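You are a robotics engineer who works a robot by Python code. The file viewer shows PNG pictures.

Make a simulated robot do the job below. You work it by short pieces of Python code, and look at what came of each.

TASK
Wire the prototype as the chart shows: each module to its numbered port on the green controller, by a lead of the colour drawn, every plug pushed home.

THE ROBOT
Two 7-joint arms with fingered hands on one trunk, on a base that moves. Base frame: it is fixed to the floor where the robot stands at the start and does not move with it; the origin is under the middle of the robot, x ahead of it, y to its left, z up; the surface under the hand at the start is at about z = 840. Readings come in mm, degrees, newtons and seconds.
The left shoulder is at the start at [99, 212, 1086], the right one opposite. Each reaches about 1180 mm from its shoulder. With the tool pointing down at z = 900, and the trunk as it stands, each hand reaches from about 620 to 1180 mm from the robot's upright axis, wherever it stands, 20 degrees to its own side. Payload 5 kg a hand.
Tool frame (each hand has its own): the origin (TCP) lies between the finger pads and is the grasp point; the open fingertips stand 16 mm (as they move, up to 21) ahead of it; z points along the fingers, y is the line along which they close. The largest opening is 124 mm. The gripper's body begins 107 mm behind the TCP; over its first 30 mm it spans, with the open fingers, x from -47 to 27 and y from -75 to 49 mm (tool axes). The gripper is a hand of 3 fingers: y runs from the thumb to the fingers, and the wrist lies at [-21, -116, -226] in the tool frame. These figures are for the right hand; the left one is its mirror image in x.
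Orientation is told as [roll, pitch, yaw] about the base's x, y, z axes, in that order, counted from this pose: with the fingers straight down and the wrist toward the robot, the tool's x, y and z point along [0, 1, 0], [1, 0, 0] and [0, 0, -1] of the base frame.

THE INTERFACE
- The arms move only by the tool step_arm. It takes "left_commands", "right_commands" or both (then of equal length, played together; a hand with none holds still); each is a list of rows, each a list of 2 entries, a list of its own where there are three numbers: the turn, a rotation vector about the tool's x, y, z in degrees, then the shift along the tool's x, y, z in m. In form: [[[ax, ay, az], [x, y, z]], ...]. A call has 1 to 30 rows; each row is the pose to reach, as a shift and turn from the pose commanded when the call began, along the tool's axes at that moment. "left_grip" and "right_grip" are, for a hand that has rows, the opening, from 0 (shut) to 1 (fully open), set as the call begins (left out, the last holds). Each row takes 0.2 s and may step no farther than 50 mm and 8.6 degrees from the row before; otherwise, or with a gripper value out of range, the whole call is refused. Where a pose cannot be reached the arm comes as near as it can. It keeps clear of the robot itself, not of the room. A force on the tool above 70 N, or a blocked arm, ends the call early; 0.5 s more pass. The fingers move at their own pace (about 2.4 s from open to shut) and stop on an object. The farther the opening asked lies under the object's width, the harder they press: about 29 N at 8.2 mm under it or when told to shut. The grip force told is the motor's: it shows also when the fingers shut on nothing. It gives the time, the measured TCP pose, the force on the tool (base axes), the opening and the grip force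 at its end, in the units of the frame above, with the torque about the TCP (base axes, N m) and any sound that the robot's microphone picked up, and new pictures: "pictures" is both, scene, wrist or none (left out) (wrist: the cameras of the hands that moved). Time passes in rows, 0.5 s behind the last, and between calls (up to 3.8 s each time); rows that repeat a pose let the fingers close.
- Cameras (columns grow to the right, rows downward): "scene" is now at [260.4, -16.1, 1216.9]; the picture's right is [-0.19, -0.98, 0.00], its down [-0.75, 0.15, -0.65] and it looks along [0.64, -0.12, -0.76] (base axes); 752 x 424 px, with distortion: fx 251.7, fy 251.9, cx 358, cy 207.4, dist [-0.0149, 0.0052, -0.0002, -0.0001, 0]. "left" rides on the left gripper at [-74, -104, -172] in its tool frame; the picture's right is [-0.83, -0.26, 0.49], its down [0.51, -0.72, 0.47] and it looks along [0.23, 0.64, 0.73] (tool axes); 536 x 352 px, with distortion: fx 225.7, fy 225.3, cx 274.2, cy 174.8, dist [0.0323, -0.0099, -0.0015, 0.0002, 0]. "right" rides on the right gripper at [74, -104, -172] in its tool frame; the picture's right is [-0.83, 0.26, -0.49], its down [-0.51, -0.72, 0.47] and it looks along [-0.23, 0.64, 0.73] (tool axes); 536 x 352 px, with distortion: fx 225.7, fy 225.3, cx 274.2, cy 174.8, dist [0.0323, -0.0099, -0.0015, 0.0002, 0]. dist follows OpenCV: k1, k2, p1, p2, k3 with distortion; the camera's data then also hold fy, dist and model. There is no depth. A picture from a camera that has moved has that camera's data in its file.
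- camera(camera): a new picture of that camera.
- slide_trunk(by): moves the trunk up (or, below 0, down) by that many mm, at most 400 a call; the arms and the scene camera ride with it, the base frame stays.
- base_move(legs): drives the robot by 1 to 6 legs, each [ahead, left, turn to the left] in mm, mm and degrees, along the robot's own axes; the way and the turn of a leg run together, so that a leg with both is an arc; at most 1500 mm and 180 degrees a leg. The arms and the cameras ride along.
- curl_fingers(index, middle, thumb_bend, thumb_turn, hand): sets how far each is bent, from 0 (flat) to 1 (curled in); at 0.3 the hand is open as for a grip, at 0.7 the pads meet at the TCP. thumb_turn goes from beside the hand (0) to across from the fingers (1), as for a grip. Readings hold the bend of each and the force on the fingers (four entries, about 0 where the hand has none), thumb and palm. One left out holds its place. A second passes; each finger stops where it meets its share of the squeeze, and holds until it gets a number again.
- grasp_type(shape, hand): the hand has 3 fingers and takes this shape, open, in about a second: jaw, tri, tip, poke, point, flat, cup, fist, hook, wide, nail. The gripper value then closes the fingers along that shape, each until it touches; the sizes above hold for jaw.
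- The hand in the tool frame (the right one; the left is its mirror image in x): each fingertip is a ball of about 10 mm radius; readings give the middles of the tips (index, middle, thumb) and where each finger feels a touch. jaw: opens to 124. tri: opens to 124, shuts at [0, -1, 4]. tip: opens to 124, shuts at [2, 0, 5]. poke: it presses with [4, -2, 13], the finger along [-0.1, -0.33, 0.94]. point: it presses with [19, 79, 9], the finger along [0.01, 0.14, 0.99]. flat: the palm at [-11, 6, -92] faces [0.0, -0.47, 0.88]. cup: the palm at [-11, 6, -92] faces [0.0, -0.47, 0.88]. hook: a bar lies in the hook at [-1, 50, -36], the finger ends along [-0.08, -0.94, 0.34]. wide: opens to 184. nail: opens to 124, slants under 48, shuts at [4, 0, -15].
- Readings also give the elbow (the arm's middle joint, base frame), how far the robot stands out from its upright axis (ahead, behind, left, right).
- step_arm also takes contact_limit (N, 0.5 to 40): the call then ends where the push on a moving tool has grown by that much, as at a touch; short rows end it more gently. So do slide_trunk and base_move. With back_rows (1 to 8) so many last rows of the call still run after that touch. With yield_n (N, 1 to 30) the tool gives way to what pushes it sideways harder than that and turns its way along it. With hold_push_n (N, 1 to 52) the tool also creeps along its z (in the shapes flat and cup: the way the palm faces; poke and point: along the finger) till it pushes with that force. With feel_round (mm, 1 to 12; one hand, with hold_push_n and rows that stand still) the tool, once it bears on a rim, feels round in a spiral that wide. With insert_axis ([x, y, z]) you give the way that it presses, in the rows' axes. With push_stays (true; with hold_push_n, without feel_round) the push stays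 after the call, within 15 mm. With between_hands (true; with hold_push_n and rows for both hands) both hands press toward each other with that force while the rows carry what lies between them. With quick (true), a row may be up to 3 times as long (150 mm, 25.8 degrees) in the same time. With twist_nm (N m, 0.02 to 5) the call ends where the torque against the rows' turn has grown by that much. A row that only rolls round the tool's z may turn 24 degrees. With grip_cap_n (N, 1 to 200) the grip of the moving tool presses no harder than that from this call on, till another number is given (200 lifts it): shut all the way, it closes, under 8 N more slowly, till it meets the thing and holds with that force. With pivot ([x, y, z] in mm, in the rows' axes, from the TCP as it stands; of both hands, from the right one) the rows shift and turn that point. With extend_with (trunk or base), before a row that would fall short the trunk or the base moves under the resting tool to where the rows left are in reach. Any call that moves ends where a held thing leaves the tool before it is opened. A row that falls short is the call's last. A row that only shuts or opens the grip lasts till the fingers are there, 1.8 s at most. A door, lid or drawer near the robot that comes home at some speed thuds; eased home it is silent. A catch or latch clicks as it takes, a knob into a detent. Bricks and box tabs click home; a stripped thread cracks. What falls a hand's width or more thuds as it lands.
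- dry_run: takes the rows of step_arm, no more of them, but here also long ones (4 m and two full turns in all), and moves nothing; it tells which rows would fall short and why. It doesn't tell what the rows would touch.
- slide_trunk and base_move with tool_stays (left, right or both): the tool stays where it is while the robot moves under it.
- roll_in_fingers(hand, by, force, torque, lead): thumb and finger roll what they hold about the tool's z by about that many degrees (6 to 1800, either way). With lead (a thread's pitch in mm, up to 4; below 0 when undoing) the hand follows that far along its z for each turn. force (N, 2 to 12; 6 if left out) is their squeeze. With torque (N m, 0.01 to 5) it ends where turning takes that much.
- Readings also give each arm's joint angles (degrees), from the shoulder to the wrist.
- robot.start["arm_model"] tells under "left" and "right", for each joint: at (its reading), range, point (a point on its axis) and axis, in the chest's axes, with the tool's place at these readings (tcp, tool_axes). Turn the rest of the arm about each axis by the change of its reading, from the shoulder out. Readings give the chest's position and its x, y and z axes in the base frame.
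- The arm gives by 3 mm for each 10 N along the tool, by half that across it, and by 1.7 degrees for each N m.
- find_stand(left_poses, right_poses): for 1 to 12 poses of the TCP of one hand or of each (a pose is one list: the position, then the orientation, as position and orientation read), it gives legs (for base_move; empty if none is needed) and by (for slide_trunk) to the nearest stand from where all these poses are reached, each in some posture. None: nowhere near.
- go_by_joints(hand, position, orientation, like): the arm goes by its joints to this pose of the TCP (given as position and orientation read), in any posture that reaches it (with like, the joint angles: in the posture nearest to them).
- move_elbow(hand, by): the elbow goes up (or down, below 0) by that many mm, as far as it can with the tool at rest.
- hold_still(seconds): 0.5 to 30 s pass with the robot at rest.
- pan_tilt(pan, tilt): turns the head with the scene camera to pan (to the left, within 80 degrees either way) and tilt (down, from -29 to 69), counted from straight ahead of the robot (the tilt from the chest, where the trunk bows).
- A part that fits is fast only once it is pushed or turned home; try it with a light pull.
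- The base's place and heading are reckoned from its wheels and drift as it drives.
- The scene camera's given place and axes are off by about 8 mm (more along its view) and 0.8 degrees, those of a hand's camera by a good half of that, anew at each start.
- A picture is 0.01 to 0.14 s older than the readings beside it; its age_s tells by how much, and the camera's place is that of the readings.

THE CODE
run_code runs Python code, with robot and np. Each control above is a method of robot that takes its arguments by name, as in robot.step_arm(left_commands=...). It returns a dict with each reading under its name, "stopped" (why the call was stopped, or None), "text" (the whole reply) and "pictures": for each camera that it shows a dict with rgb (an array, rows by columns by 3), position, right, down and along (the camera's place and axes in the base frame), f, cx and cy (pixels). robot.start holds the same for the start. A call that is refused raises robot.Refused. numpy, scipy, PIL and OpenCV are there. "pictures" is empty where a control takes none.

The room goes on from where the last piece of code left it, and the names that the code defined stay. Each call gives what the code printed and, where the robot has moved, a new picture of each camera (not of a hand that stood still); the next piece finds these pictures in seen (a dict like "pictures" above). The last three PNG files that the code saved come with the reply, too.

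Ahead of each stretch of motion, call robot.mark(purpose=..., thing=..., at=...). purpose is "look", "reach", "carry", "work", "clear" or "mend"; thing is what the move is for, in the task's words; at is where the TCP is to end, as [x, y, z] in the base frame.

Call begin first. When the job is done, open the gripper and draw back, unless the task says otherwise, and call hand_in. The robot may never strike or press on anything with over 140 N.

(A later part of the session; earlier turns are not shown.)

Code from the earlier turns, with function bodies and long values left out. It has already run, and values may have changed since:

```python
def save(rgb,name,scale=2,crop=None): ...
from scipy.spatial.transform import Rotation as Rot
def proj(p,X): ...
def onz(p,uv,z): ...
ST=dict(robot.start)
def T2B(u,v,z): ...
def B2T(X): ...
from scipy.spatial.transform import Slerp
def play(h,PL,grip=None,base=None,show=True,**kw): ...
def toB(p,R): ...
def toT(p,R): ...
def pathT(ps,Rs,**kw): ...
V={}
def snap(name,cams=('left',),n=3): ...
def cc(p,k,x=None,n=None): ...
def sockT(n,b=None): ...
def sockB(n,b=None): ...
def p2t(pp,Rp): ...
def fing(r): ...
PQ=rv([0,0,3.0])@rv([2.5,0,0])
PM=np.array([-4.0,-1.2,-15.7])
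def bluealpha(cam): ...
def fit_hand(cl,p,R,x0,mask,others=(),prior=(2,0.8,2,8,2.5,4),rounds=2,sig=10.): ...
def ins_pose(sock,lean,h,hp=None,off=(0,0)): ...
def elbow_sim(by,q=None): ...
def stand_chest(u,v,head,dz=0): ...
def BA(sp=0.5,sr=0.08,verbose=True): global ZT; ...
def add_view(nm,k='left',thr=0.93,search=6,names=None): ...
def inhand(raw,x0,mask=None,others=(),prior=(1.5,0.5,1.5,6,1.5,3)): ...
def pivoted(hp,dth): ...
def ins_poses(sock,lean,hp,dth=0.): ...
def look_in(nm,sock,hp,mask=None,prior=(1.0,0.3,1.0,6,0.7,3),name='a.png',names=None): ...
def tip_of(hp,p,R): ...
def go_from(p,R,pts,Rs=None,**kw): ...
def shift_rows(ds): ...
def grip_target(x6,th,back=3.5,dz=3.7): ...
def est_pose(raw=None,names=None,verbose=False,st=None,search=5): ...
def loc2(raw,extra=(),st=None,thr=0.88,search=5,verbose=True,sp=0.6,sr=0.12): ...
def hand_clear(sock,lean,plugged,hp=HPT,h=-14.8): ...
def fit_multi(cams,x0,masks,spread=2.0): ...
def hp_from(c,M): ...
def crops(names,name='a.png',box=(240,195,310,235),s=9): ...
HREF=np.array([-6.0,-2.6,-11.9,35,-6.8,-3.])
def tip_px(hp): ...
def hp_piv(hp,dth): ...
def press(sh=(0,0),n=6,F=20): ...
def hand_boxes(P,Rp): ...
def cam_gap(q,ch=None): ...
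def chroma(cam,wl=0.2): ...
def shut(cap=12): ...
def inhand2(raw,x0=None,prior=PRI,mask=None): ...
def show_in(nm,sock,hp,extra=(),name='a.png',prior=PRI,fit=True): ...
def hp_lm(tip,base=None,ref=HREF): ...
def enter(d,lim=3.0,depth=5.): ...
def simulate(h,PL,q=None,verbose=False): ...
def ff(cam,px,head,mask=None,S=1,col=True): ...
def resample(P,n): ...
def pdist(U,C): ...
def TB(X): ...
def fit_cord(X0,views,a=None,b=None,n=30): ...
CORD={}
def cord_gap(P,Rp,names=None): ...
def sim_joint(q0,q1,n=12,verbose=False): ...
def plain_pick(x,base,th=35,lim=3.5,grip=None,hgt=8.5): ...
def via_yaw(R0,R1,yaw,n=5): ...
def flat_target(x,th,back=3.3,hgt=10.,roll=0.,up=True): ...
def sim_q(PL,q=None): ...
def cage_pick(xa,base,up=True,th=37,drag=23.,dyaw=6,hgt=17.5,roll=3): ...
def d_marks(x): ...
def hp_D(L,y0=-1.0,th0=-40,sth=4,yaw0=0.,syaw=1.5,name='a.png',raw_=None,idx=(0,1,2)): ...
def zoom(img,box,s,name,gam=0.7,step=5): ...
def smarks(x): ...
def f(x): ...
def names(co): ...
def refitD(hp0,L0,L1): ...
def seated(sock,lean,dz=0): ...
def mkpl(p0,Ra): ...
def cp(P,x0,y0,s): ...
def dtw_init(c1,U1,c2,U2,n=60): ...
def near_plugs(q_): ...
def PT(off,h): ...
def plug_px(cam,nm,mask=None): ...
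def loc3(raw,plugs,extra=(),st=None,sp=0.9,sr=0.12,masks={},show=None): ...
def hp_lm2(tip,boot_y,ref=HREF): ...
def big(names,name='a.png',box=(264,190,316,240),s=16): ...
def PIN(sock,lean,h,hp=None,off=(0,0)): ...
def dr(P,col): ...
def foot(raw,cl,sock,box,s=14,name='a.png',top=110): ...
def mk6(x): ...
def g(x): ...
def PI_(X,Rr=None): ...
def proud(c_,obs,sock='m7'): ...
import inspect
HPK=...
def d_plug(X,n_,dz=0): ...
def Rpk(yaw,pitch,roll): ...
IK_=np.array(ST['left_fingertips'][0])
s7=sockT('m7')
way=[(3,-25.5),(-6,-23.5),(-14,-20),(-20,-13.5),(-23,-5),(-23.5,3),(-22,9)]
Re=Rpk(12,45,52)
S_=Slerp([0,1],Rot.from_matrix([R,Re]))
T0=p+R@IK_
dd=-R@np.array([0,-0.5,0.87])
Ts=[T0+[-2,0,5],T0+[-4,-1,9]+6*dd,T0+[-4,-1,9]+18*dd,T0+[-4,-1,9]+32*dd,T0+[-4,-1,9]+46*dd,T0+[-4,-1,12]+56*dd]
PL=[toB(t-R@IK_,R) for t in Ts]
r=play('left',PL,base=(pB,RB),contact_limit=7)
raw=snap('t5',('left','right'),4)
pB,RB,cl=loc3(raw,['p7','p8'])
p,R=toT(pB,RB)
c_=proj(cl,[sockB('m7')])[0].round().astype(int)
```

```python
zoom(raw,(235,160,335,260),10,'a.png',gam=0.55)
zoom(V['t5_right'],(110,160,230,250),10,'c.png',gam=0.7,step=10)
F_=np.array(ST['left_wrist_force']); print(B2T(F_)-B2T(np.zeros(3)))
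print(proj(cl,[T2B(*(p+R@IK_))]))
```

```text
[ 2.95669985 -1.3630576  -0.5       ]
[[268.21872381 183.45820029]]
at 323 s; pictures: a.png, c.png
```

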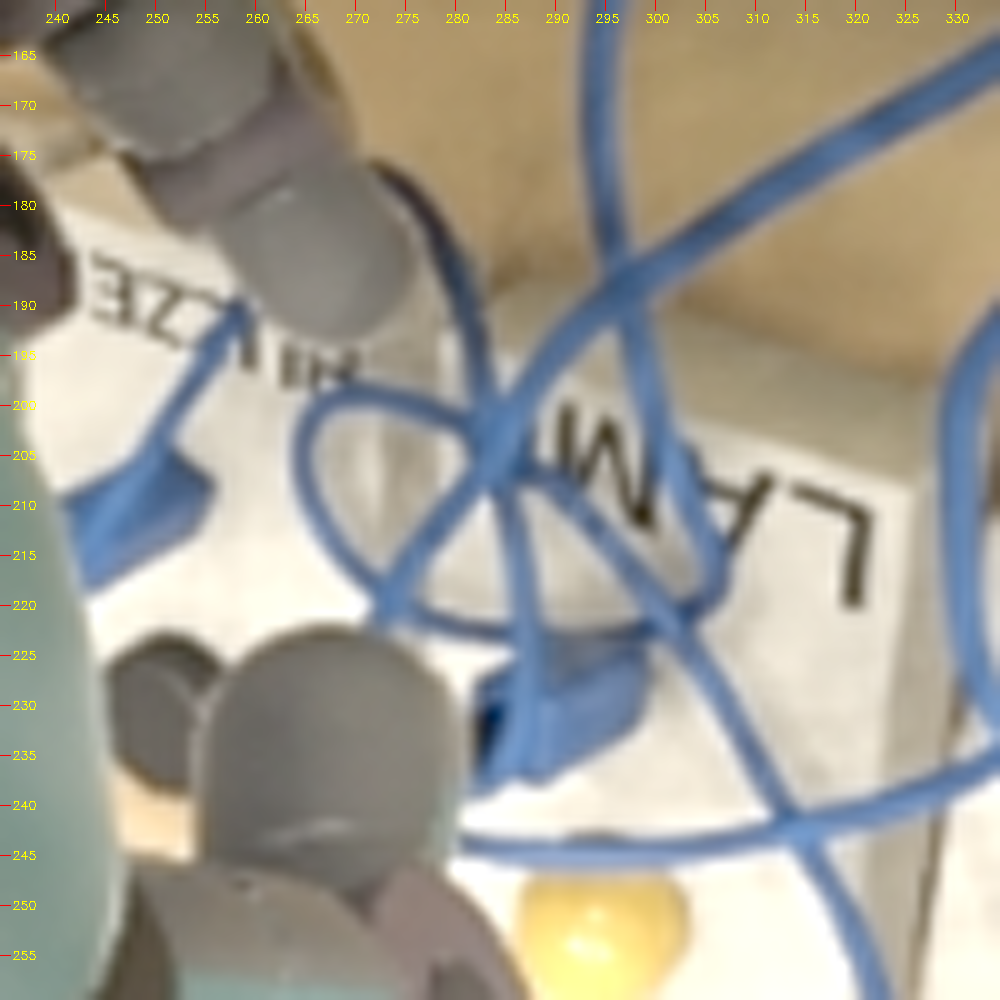

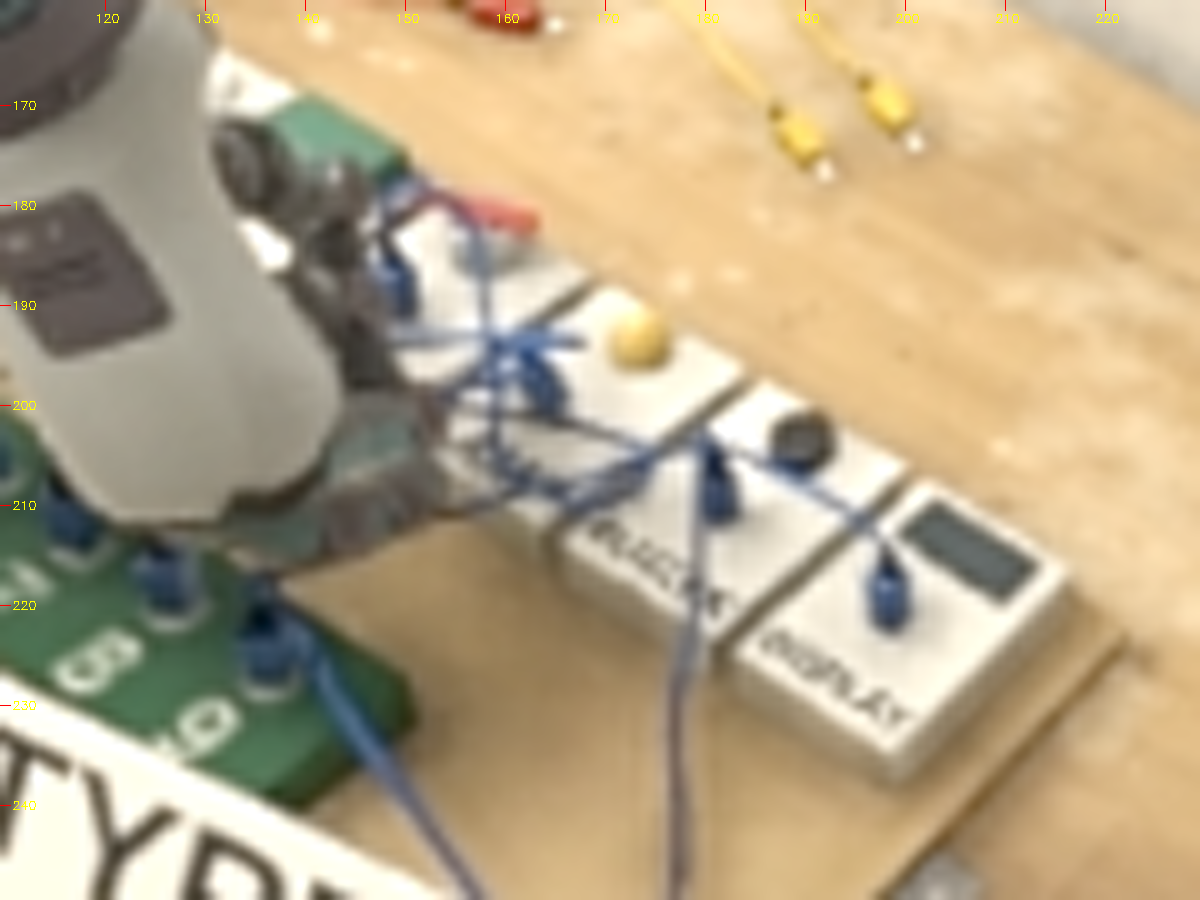

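```python
T0=p+R@IK_
Ts=[T0+[7,-3,1],T0+[15,-6,4],T0+[22,-8,10],T0+[26,-9,20],T0+[27,-9,30]]
PL=[toB(t-R@IK_,R) for t in Ts]
qq=simulate('left',PL)
r=play('left',PL,base=(pB,RB),contact_limit=7); fing(r)
raw=snap('t6',('left','right'),4); pB,RB,cl=loc3(raw,['p7','p8'])
p,R=toT(pB,RB); print((p+np.array(ST['left_fingertips'])@R.T-s7).round(1))
c_=proj(cl,[sockB('m7')])[0].round().astype(int); print(c_)
foot(raw,cl,'m7',(c_[0]-30,c_[1]-28,c_[0]+20,c_[1]+22),s=14,name='a.png',top=170)
zoom(raw,(250,140,350,240),10,'b.png',gam=0.55)
zoom(V['t6_right'],(110,160,230,250),10,'c.png',gam=0.7,step=10)
```

```text
n 5 q_end [120.  29. -86. 100.  79. -71. -67.] elbowT [-175.  292. 1181.] err 0.0003 margin 43 cam 81 jump 1 {'chart': 62, 'table': 120, 'boxes': 57, 'feat': 81, 'plugs': 28}
left t 326.2 p [845.4, -401.6, 979.7] o [31.4, 33.7, -138.4] F [0.0, 0.4, 0.0] w 51.0 g 0.0 q [121.0, 29.1, -85.9, 99.5, 79.8, -70.5, -66.9] elb [720.8, 100.4, 1181.5]
  | left joints allow a turn about the tool's z of: [160.0, -230.0]
   tips [[-8.3, 40.1, 4.5], [14.7, -8.7, -68.7], [-3.2, -22.9, -16.0]] ff [0.1, 0.0, 0.1, 0.0, 0.0, 0.1] T [-0.01, -0.03, 0.0] {}
n [ 1.78  0.46 -0.8   0.01  0.09  0.17] {'p7': [-0.8, 0.4], 'p8': [-0.3, -0.1], 'm5h': [0.2, -0.2]}
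[[-42.4 -25.8  72. ]
 [-58.7 -17.2 161.1]
 [-26.8  12.7 123.9]]
[316 202]
at 326 s; pictures: scene, left, a.png, b.png, c.png
```

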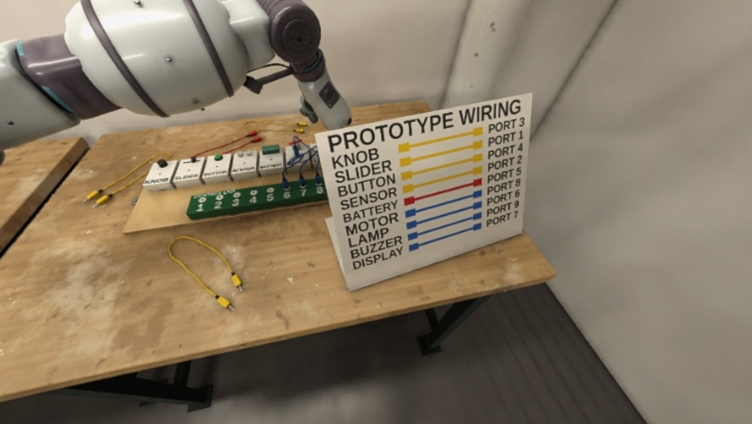

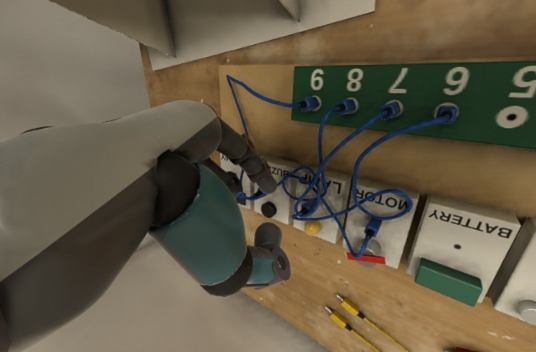

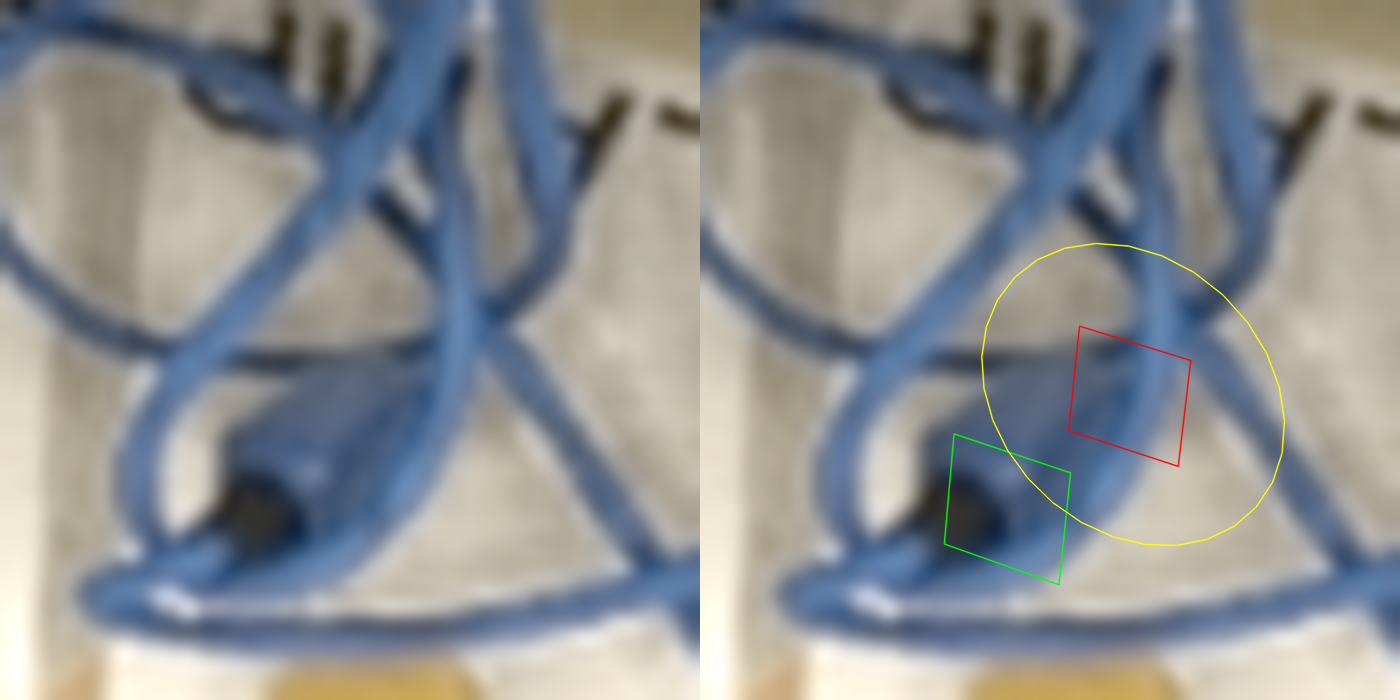

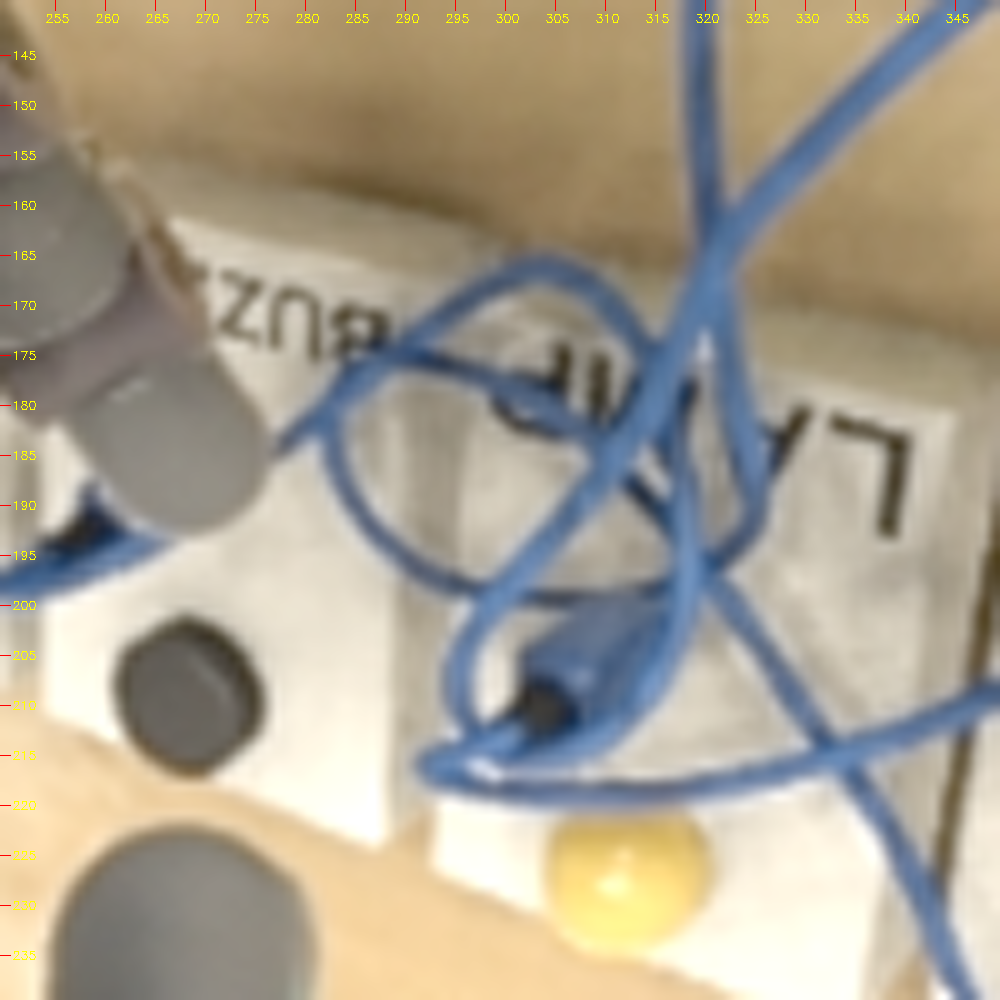

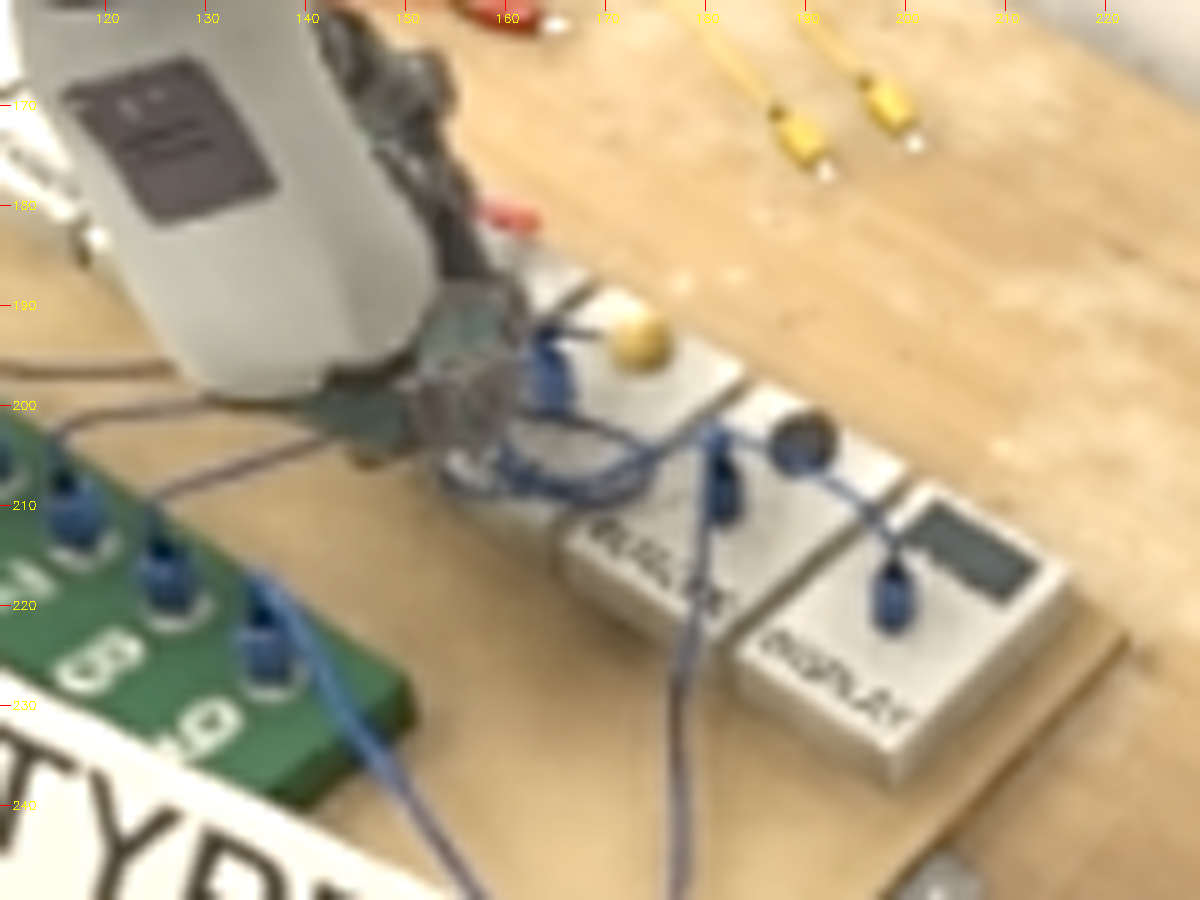

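```python
B2t=np.array([(300,178.5),(290,175.5),(282.5,180),(283.5,189),(290,196),(298,199),(305,199.5),(311,199.3),(316,198),(321,195.5),(325,190),(324,182)])
print('B2',[(B2T(x)-s7)[:2].round().astype(int).tolist() for x in onz(cl,B2t,880.7)])
B4a=np.array([(313,180),(305,192),(298,201),(295.3,208),(297,214),(304,215),(312,211),(317,203),(318,194),(317,183),(312,172),(304,166),(296,169),(288,175),(278,184)])
for z in (885,900,915): print('B4',z,[(B2T(x)-s7)[:2].round().astype(int).tolist() for x in onz(cl,B4a,z)])
cr=cc(V['t6_right'],'right'); print(proj(cr,[sockB('m7'),sockB('m8'),sockB('m9')]))
for uv in [(312,172),(304,166),(296,169),(288,175),(278,184)]:
    print(uv,[proj(cr,onz(cl,[uv],z))[0].round(1).tolist() for z in (881,890,900,910)])
```

```text
B2 [[-27, -25], [-27, -40], [-18, -51], [-5, -49], [3, -38], [3, -25], [1, -15], [-2, -7], [-6, 0], [-12, 6], [-21, 10], [-31, 8]]
B4 885 [[-31, -5], [-12, -14], [4, -23], [16, -26], [24, -23], [22, -13], [12, -2], [-2, 4], [-15, 4], [-29, 1], [-41, -7], [-47, -19], [-40, -29], [-29, -40], [-12, -55]]
B4 900 [[-38, 1], [-20, -7], [-5, -16], [6, -19], [14, -16], [12, -6], [2, 4], [-11, 9], [-23, 9], [-36, 7], [-48, -1], [-52, -11], [-46, -21], [-36, -32], [-20, -46]]
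B4 915 [[-45, 8], [-28, 0], [-14, -8], [-4, -11], [3, -8], [1, 1], [-7, 10], [-19, 15], [-30, 15], [-43, 13], [-54, 6], [-58, -4], [-53, -14], [-43, -23], [-28, -36]]
[[165.76811135 200.52893462]
 [182.12560866 210.87351285]
 [199.09978576 221.63938037]]
(312, 172) [[157.9, 208.6], [155.7, 207.0], [153.2, 205.1], [150.7, 203.2]]
(304, 166) [[159.2, 211.4], [157.0, 209.7], [154.4, 207.7], [151.8, 205.7]]
(296, 169) [[163.4, 211.8], [161.1, 210.0], [158.4, 208.1], [155.7, 206.1]]
(288, 175) [[168.9, 211.3], [166.4, 209.6], [163.6, 207.7], [160.8, 205.7]]
(278, 184) [[176.6, 210.3], [174.0, 208.6], [171.0, 206.8], [167.9, 204.8]]
at 326 s; pictures: none, as the robot has not moved
```

```python
Rk=Rpk(12,52,42); T0=p+R@IK_
T1=s7+[16,-24,7.0]
PL=pathT([p,s7+[16,-27,62]-Rk@IK_,s7+[16,-25,40]-Rk@IK_,T1-Rk@IK_],[R,Rk,Rk],ts=[0,0.6,1],step=14)
for pb_,Rb_ in PL:
    pp,RR=toT(pb_,Rb_); X=pp+HPK[:,:3]@RR.T; print((X[0]-s7).round(),(X[9]-s7).round(),[(d_plug(X,n_,dz)-HPK[:,3]).min().round() for n_,dz in (('m7',5),('m6',0),('m8',0))])
qq=simulate('left',PL)
r=play('left',PL,base=(pB,RB),contact_limit=2); fing(r)
raw=snap('t7',('left',),4); pB,RB,cl=loc3(raw,['p7','p8'])
p,R=toT(pB,RB); print((p+np.array(ST['left_fingertips'])@R.T-s7).round(1))
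zoom(raw,(235,135,335,235),10,'a.png',gam=0.7)
```

```text
[-38. -26.  70.] [-20.  13. 122.] [np.float64(35.0), np.float64(82.0), np.float64(49.0)]
[-25. -25.  67.] [ -8.  15. 119.] [np.float64(24.0), np.float64(77.0), np.float64(42.0)]
[-13. -25.  64.] [  4.  17. 115.] [np.float64(16.0), np.float64(72.0), np.float64(35.0)]
[ -1. -24.  60.] [ 16.  18. 110.] [np.float64(13.0), np.float64(69.0), np.float64(29.0)]
[ 11. -24.  55.] [ 27.  20. 104.] [np.float64(14.0), np.float64(66.0), np.float64(25.0)]
[ 16. -26.  46.] [32. 22. 92.] [np.float64(17.0), np.float64(59.0), np.float64(22.0)]
[ 16. -25.  33.] [32. 23. 79.] [np.float64(12.0), np.float64(49.0), np.float64(19.0)]
[ 16. -24.  21.] [32. 24. 66.] [np.float64(12.0), np.float64(40.0), np.float64(18.0)]
[ 16. -24.  12.] [32. 24. 57.] [np.float64(11.0), np.float64(35.0), np.float64(17.0)]
[ 16. -24.   7.] [32. 24. 52.] [np.float64(11.0), np.float64(34.0), np.float64(15.0)]
n 10 q_end [115.  28. -85.  88.  82. -63. -69.] elbowT [-174.  283. 1133.] err 0.0002 margin 46 cam 81 jump 2 {'chart': 101, 'table': 92, 'boxes': 20, 'feat': 4, 'plugs': 17}
left t 331.3 p [904.8, -411.6, 914.9] o [30.3, 24.1, -130.9] F [0.3, 1.1, 1.6] w 52.5 g 0.7 q [114.7, 27.7, -84.5, 87.9, 82.4, -63.4, -68.3] elb [719.3, 92.4, 1135.8]
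STOPPED: stopped in row 10 (left hand): the force on the tool changed by as much as was asked; the commanded pose now lies on the row's line, as far along as the tool got
  | left joints allow a turn about the tool's z of: [140.0, -230.0] | stopped in row 10 (left hand): the force on the tool changed by as much as was asked; the commanded pose now lies on the row's line, as far along as the tool got
   tips [[-7.9, 42.8, 5.2], [14.7, -8.7, -68.7], [-3.2, -22.9, -16.0]] ff [1.9, 0.0, 0.1, 0.0, 0.1, 0.0] T [-0.04, 0.0, -0.02] {'left_touch': [[-13.7, 43.7, 16.6], None, None]}
n [ 1.18  1.16 -0.03 -0.03  0.05  0.08] {'p7': [-0.4, 0.5], 'p8': [-0.2, -0.8], 'm5h': [0.1, -0.1]}
[[ 18.2 -26.7  10.8]
 [  8.4  -4.9 100.5]
 [ 32.5  23.2  56.6]]
at 331 s; pictures: scene, left, a.png
```

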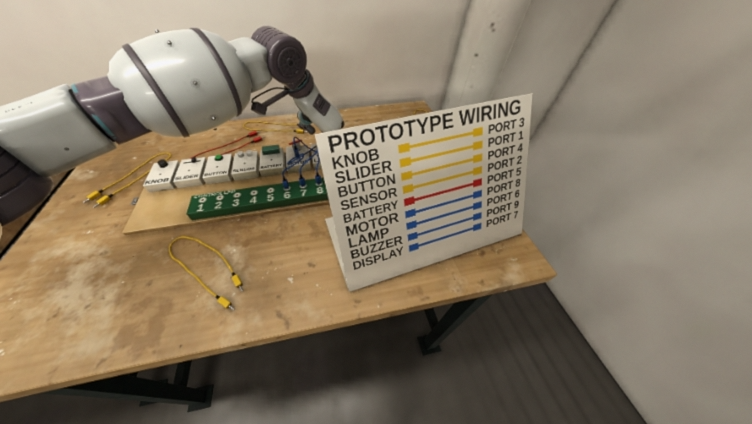

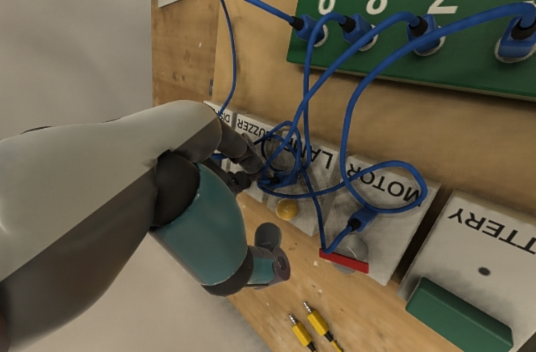

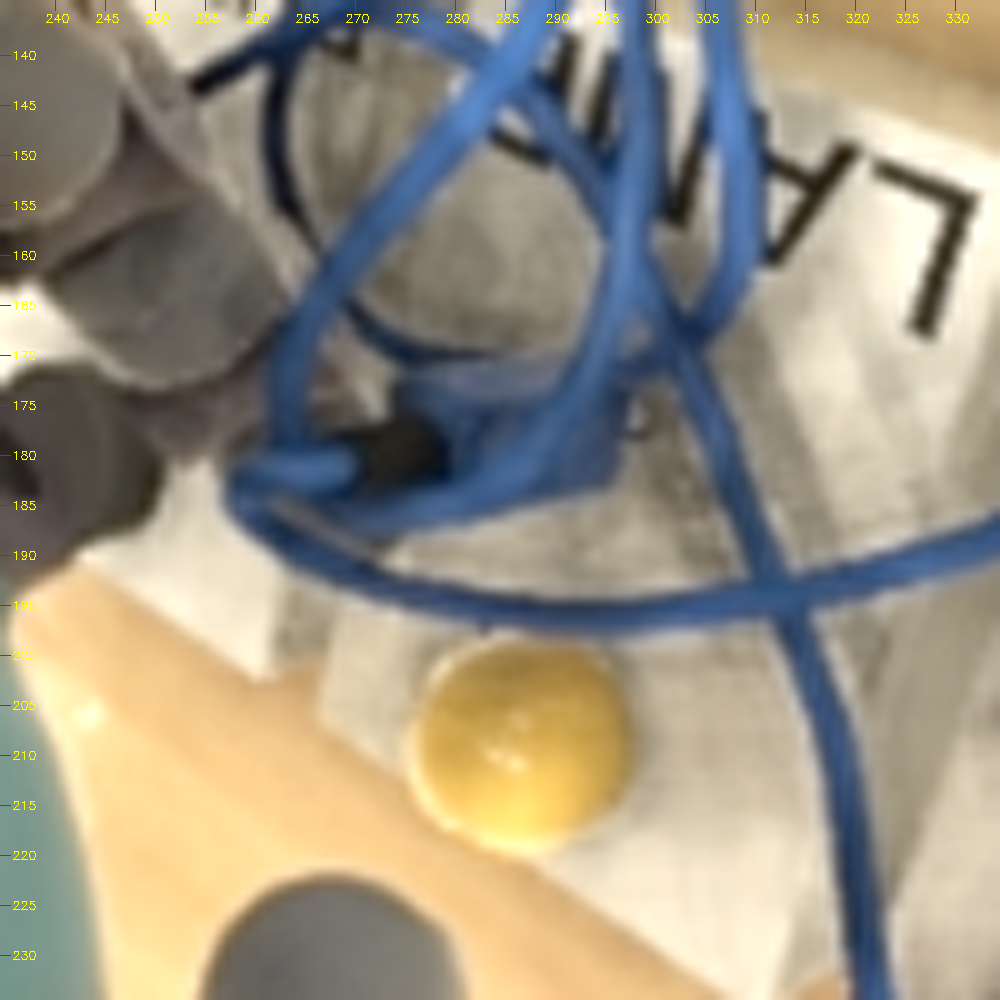

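```python
T0=p+R@IK_; z_=T0[2]+0.2
PL=[toB(np.array([s7[0]+a_,s7[1]+b_,z_])-R@IK_,R) for a_,b_ in [(12,-25),(3,-24),(-7,-24),(-16,-24.5),(-23,-25),(-27,-25.5)]]
qq=simulate('left',PL)
r=play('left',PL,base=(pB,RB),contact_limit=6); fing(r)
raw=snap('t8',('left',),4); pB,RB,cl=loc3(raw,['p7','p8'])
p,R=toT(pB,RB); print((p+np.array(ST['left_fingertips'])@R.T-s7).round(1))
zoom(raw,(225,140,325,240),10,'a.png',gam=0.7)
c_=proj(cl,[sockB('m7')])[0].round().astype(int); print(c_)
foot(raw,cl,'m7',(c_[0]-30,c_[1]-28,c_[0]+20,c_[1]+22),s=14,name='b.png',top=140)
```

```text
n 6 q_end [115.  30. -85.  96.  80. -64. -63.] elbowT [-184.  303. 1137.] err 0.0003 margin 48 cam 89 jump 2 {'chart': 97, 'table': 97, 'boxes': 25, 'feat': 10, 'plugs': 18}
left t 333.6 p [862.5, -399.3, 913.0] o [30.3, 24.2, -130.7] F [1.1, 0.6, 2.3] w 48.6 g 1.0 q [114.2, 30.5, -84.6, 95.9, 79.4, -63.9, -62.2] elb [717.3, 114.3, 1134.5]
  | left joints allow a turn about the tool's z of: [160.0, -220.0]
   tips [[-9.7, 37.4, 5.9], [14.7, -8.7, -68.7], [-3.2, -22.9, -16.0]] ff [2.4, 0.1, 0.0, 0.0, 0.1, 0.0] T [0.0, 0.0, 0.01] {'left_touch': [[-13.7, 40.6, 17.1], None, None]}
n [ 0.68  0.94 -1.16 -0.02  0.05  0.17] {'p7': [-0.4, 0.6], 'p8': [-0.6, -0.2], 'm5h': [0.2, -0.2]}
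[[-25.2 -21.9  10.1]
 [-36.3  -5.9  99.1]
 [-12.2  22.4  55.2]]
[287 215]
at 334 s; pictures: scene, left, a.png, b.png
```

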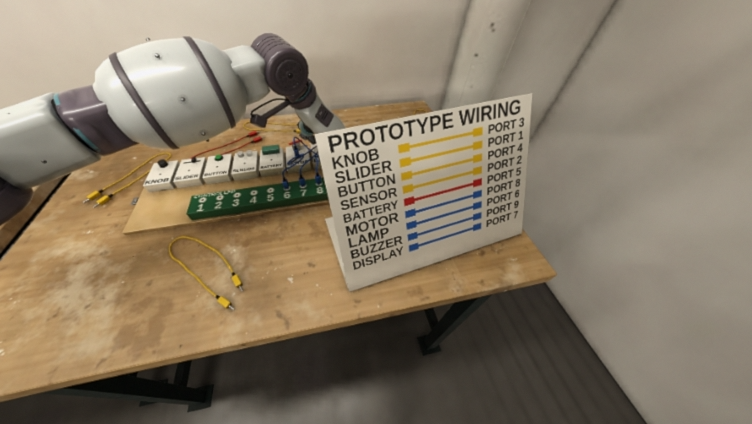

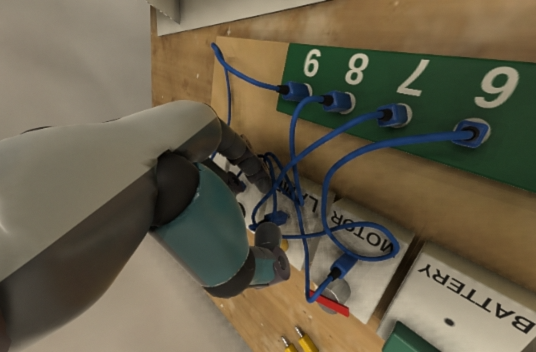

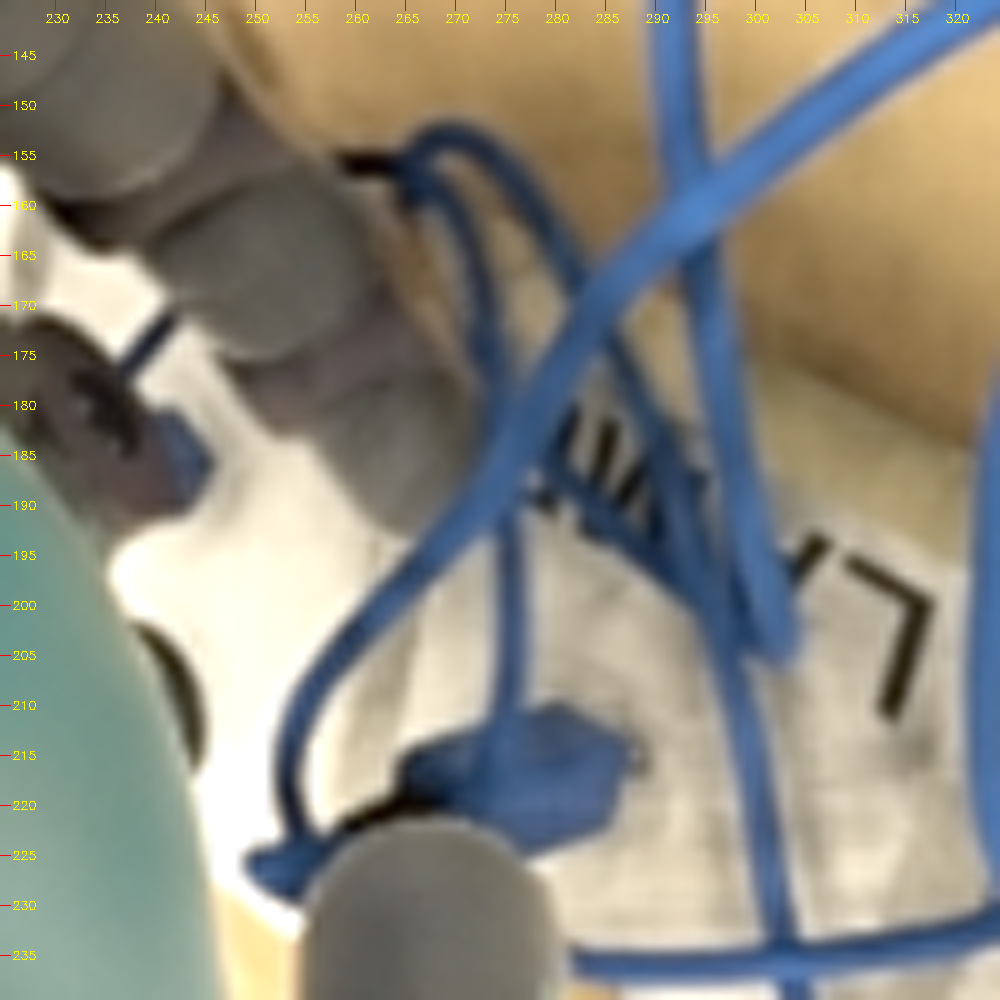

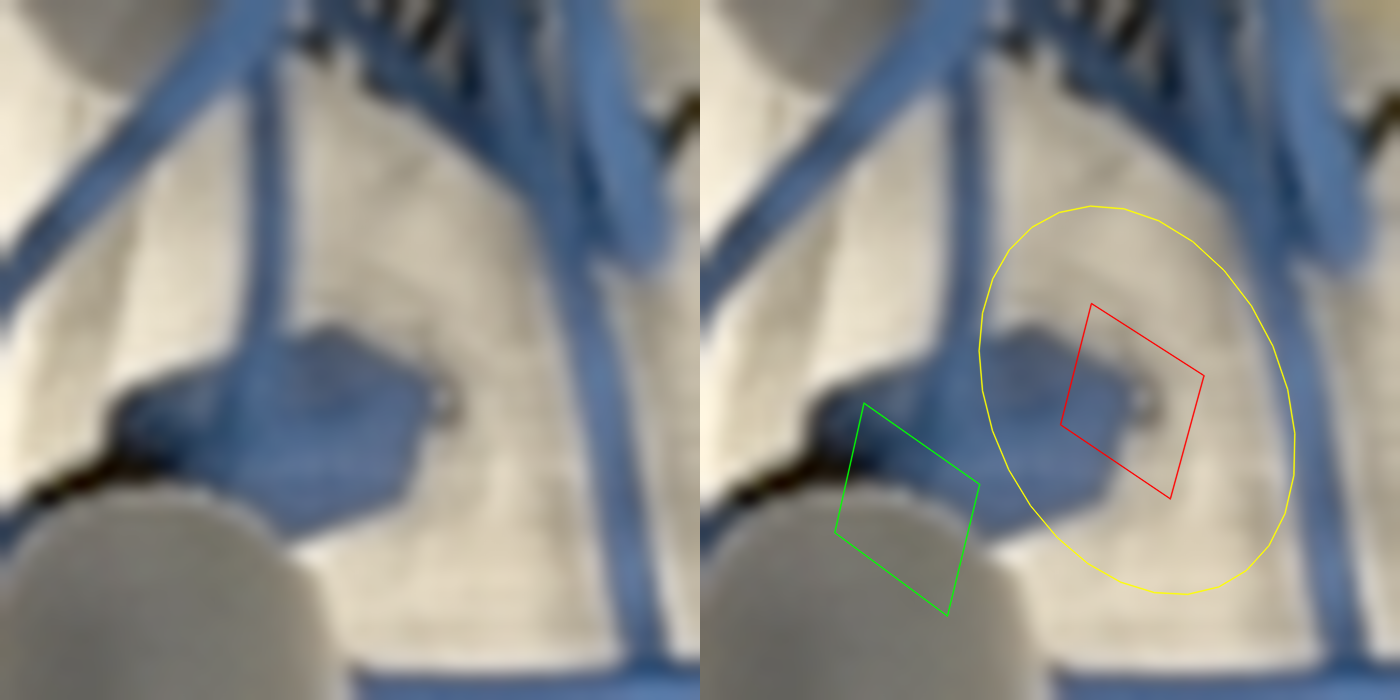

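```python
T0=p+R@IK_
Ts=[T0+[1,0,4],T0+[3,0,10],T0+[8,-1,19],T0+[12,-2,32],T0+[12,-2,47],T0+[10,-1,58]]
PL=[toB(t-R@IK_,R) for t in Ts]
qq=simulate('left',PL)
r=play('left',PL,base=(pB,RB),contact_limit=7); fing(r)
raw=snap('t9',('left','right'),4); pB,RB,cl=loc3(raw,['p7','p8'])
p,R=toT(pB,RB); print((p+np.array(ST['left_fingertips'])@R.T-s7).round(1))
c_=proj(cl,[sockB('m7')])[0].round().astype(int); print(c_)
foot(raw,cl,'m7',(c_[0]-30,c_[1]-28,c_[0]+20,c_[1]+22),s=14,name='a.png',top=170)
zoom(raw,(265,130,365,230),10,'b.png',gam=0.55)
zoom(V['t9_right'],(110,160,230,250),10,'c.png',gam=0.7,step=10)
```

```text
n 6 q_end [118.  29. -83.  94.  83. -68. -64.] elbowT [-179.  297. 1162.] err 0.0001 margin 47 cam 85 jump 1 {'chart': 98, 'table': 99, 'boxes': 27, 'feat': 40, 'plugs': 33}
left t 336.9 p [872.1, -402.9, 972.2] o [30.3, 24.2, -130.9] F [-0.9, 0.2, 0.0] w 50.9 g 0.1 q [118.0, 29.7, -82.6, 94.1, 83.5, -67.4, -63.6] elb [719.0, 106.8, 1160.8]
  | left joints allow a turn about the tool's z of: [150.0, -220.0]
   tips [[-8.4, 40.4, 5.1], [14.7, -8.7, -68.7], [-3.2, -22.9, -16.0]] ff [0.0, 0.0, 0.0, 0.0, 0.0, 0.1] T [0.01, 0.02, 0.0] {}
n [ 0.86  0.52 -0.57  0.01  0.05  0.13] {'p7': [-0.3, 0.3], 'p8': [-0.4, -0.1], 'm5h': [0.2, -0.1]}
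[[-15.8 -26.2  67.9]
 [-26.3  -6.8 156.8]
 [ -2.1  21.4 113. ]]
[319 195]
at 337 s; pictures: scene, left, a.png, b.png, c.png
```

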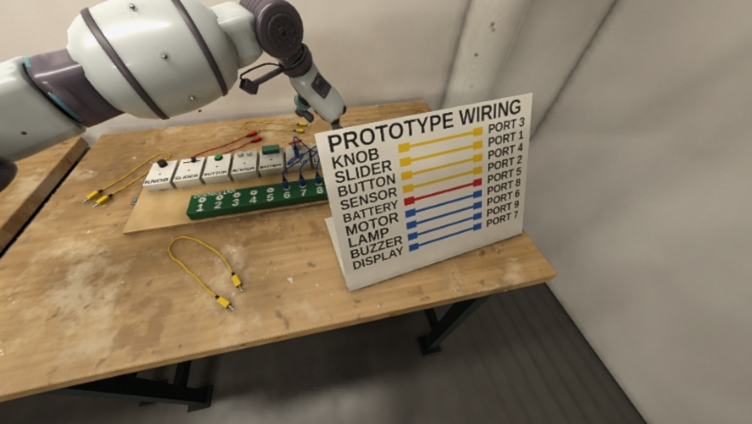

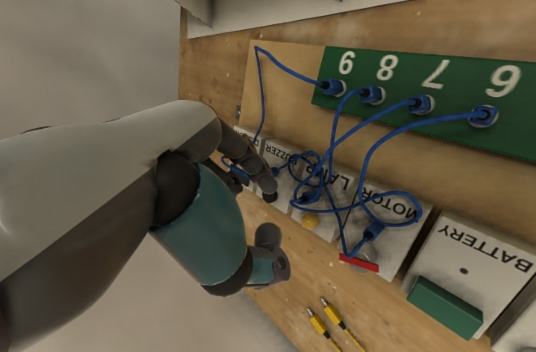

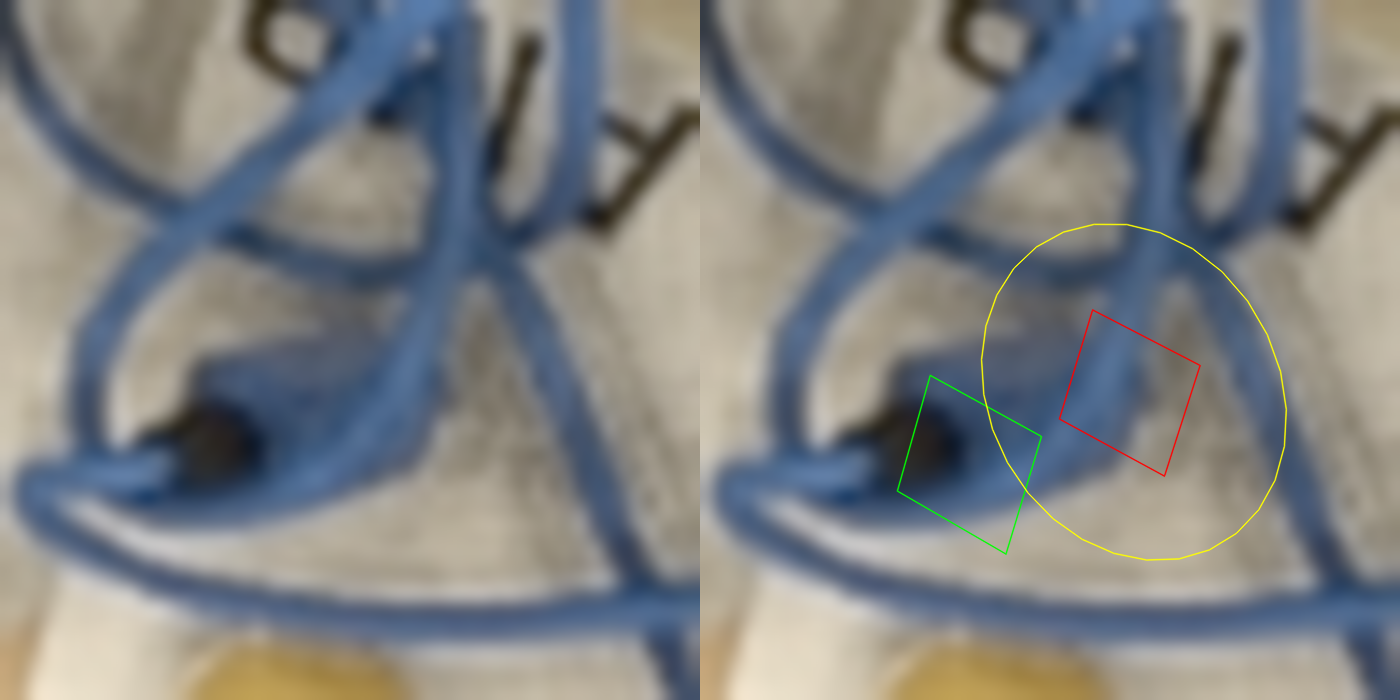

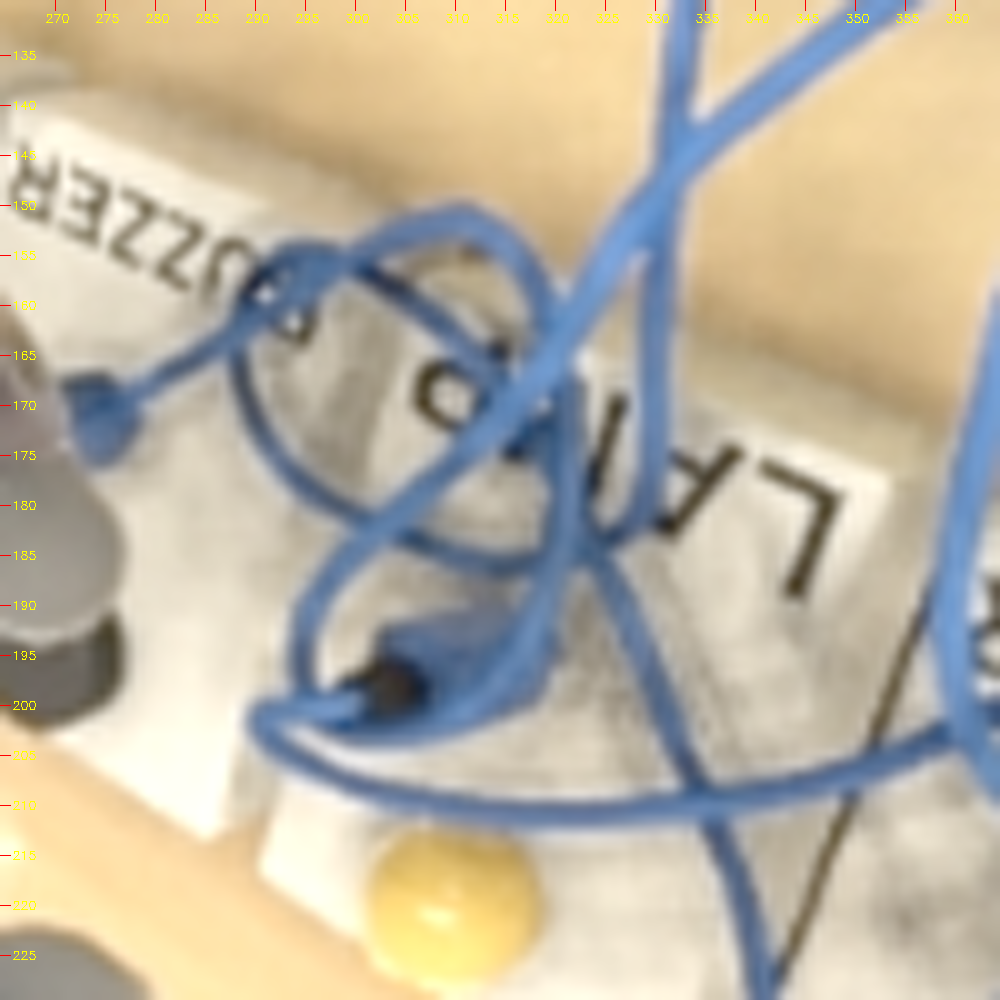

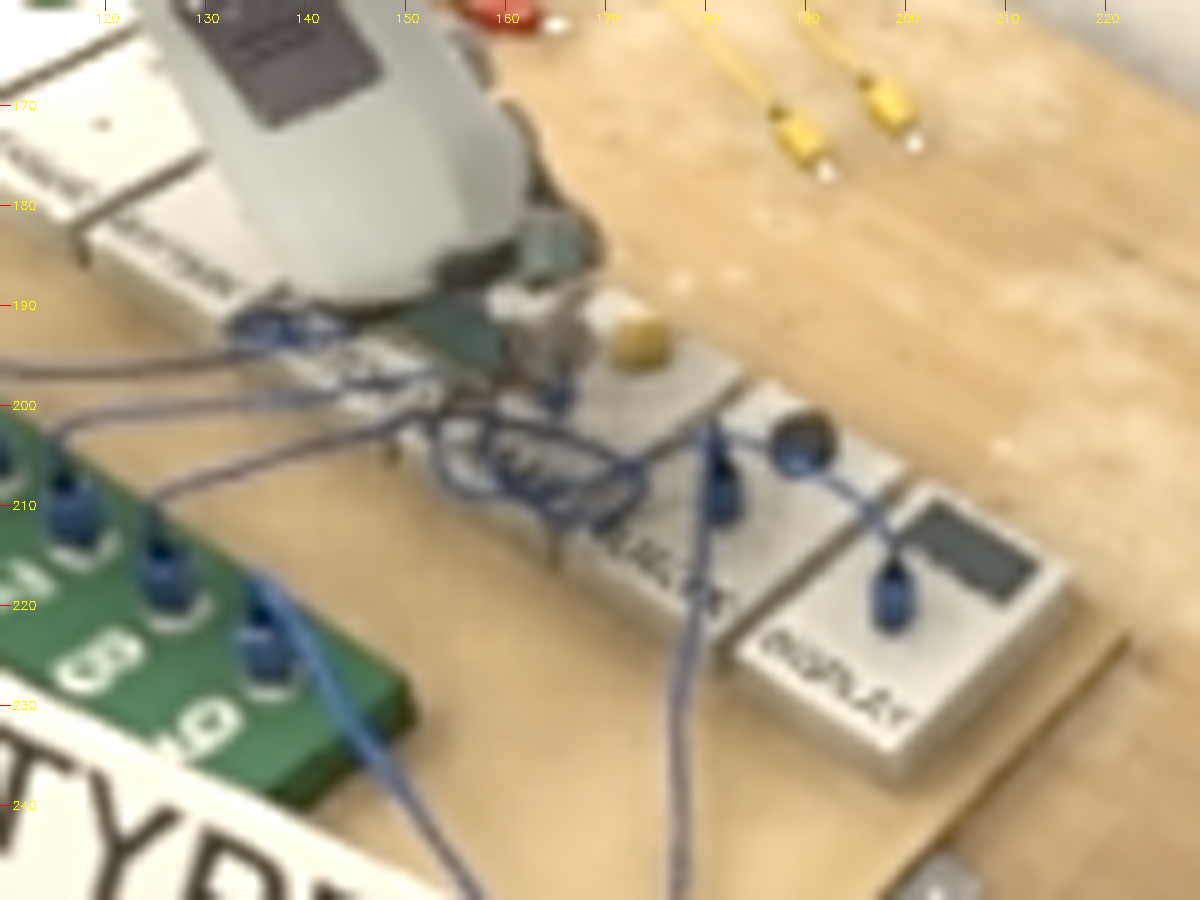

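```python
B2t=np.array([(295,178),(303,183),(310,185.5),(316,186),(322,185),(327,183)])
print('B2',[(B2T(x)-s7)[:2].round(1).tolist() for x in onz(cl,B2t,880.7)])
P,Rp=PIN('m7',179,-14.8,HREF); print((P-s7).round(1),Rp.round(2)); pp,RR=p2t(P,Rp); print((pp-s7).round(1),RR.round(2)); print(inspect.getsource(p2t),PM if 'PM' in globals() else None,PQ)
print(CORD['B2'].round()[::2])
for nm,U,zs in (('B2rise',[(324,187),(330,200),(335,212),(340,226)],(885,900,915,930)),('B3',[(291,202),(300,209),(315,211),(335,209),(350,206),(362,202)],(895,910,925,940))):
    for z in zs: print(nm,z,[(B2T(x)-s7)[:2].round().astype(int).tolist() for x in onz(cl,np.array(U,float),z)])
```

```text
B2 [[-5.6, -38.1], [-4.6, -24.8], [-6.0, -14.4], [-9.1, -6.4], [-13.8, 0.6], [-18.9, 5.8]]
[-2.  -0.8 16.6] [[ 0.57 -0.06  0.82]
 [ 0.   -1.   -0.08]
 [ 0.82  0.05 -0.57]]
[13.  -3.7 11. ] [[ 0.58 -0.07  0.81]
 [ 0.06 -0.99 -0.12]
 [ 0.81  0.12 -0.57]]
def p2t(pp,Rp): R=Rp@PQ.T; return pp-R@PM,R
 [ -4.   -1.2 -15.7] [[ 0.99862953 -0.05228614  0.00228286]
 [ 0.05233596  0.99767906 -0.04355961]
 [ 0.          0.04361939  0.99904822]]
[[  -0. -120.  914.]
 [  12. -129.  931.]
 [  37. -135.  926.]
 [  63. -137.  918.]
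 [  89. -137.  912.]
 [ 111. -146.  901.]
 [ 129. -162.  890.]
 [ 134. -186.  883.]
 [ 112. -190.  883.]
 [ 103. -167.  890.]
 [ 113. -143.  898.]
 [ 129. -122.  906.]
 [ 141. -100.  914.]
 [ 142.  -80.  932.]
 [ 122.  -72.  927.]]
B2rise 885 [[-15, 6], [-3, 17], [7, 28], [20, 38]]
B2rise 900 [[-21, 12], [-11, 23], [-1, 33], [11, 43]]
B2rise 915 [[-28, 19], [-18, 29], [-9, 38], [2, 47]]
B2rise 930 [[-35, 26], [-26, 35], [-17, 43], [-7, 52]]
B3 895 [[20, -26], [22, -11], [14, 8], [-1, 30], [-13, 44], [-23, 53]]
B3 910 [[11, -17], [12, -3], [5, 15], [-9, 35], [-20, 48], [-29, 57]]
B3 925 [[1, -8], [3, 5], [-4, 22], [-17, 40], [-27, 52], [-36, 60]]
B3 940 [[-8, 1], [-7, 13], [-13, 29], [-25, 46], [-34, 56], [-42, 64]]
at 337 s; pictures: none, as the robot has not moved
```

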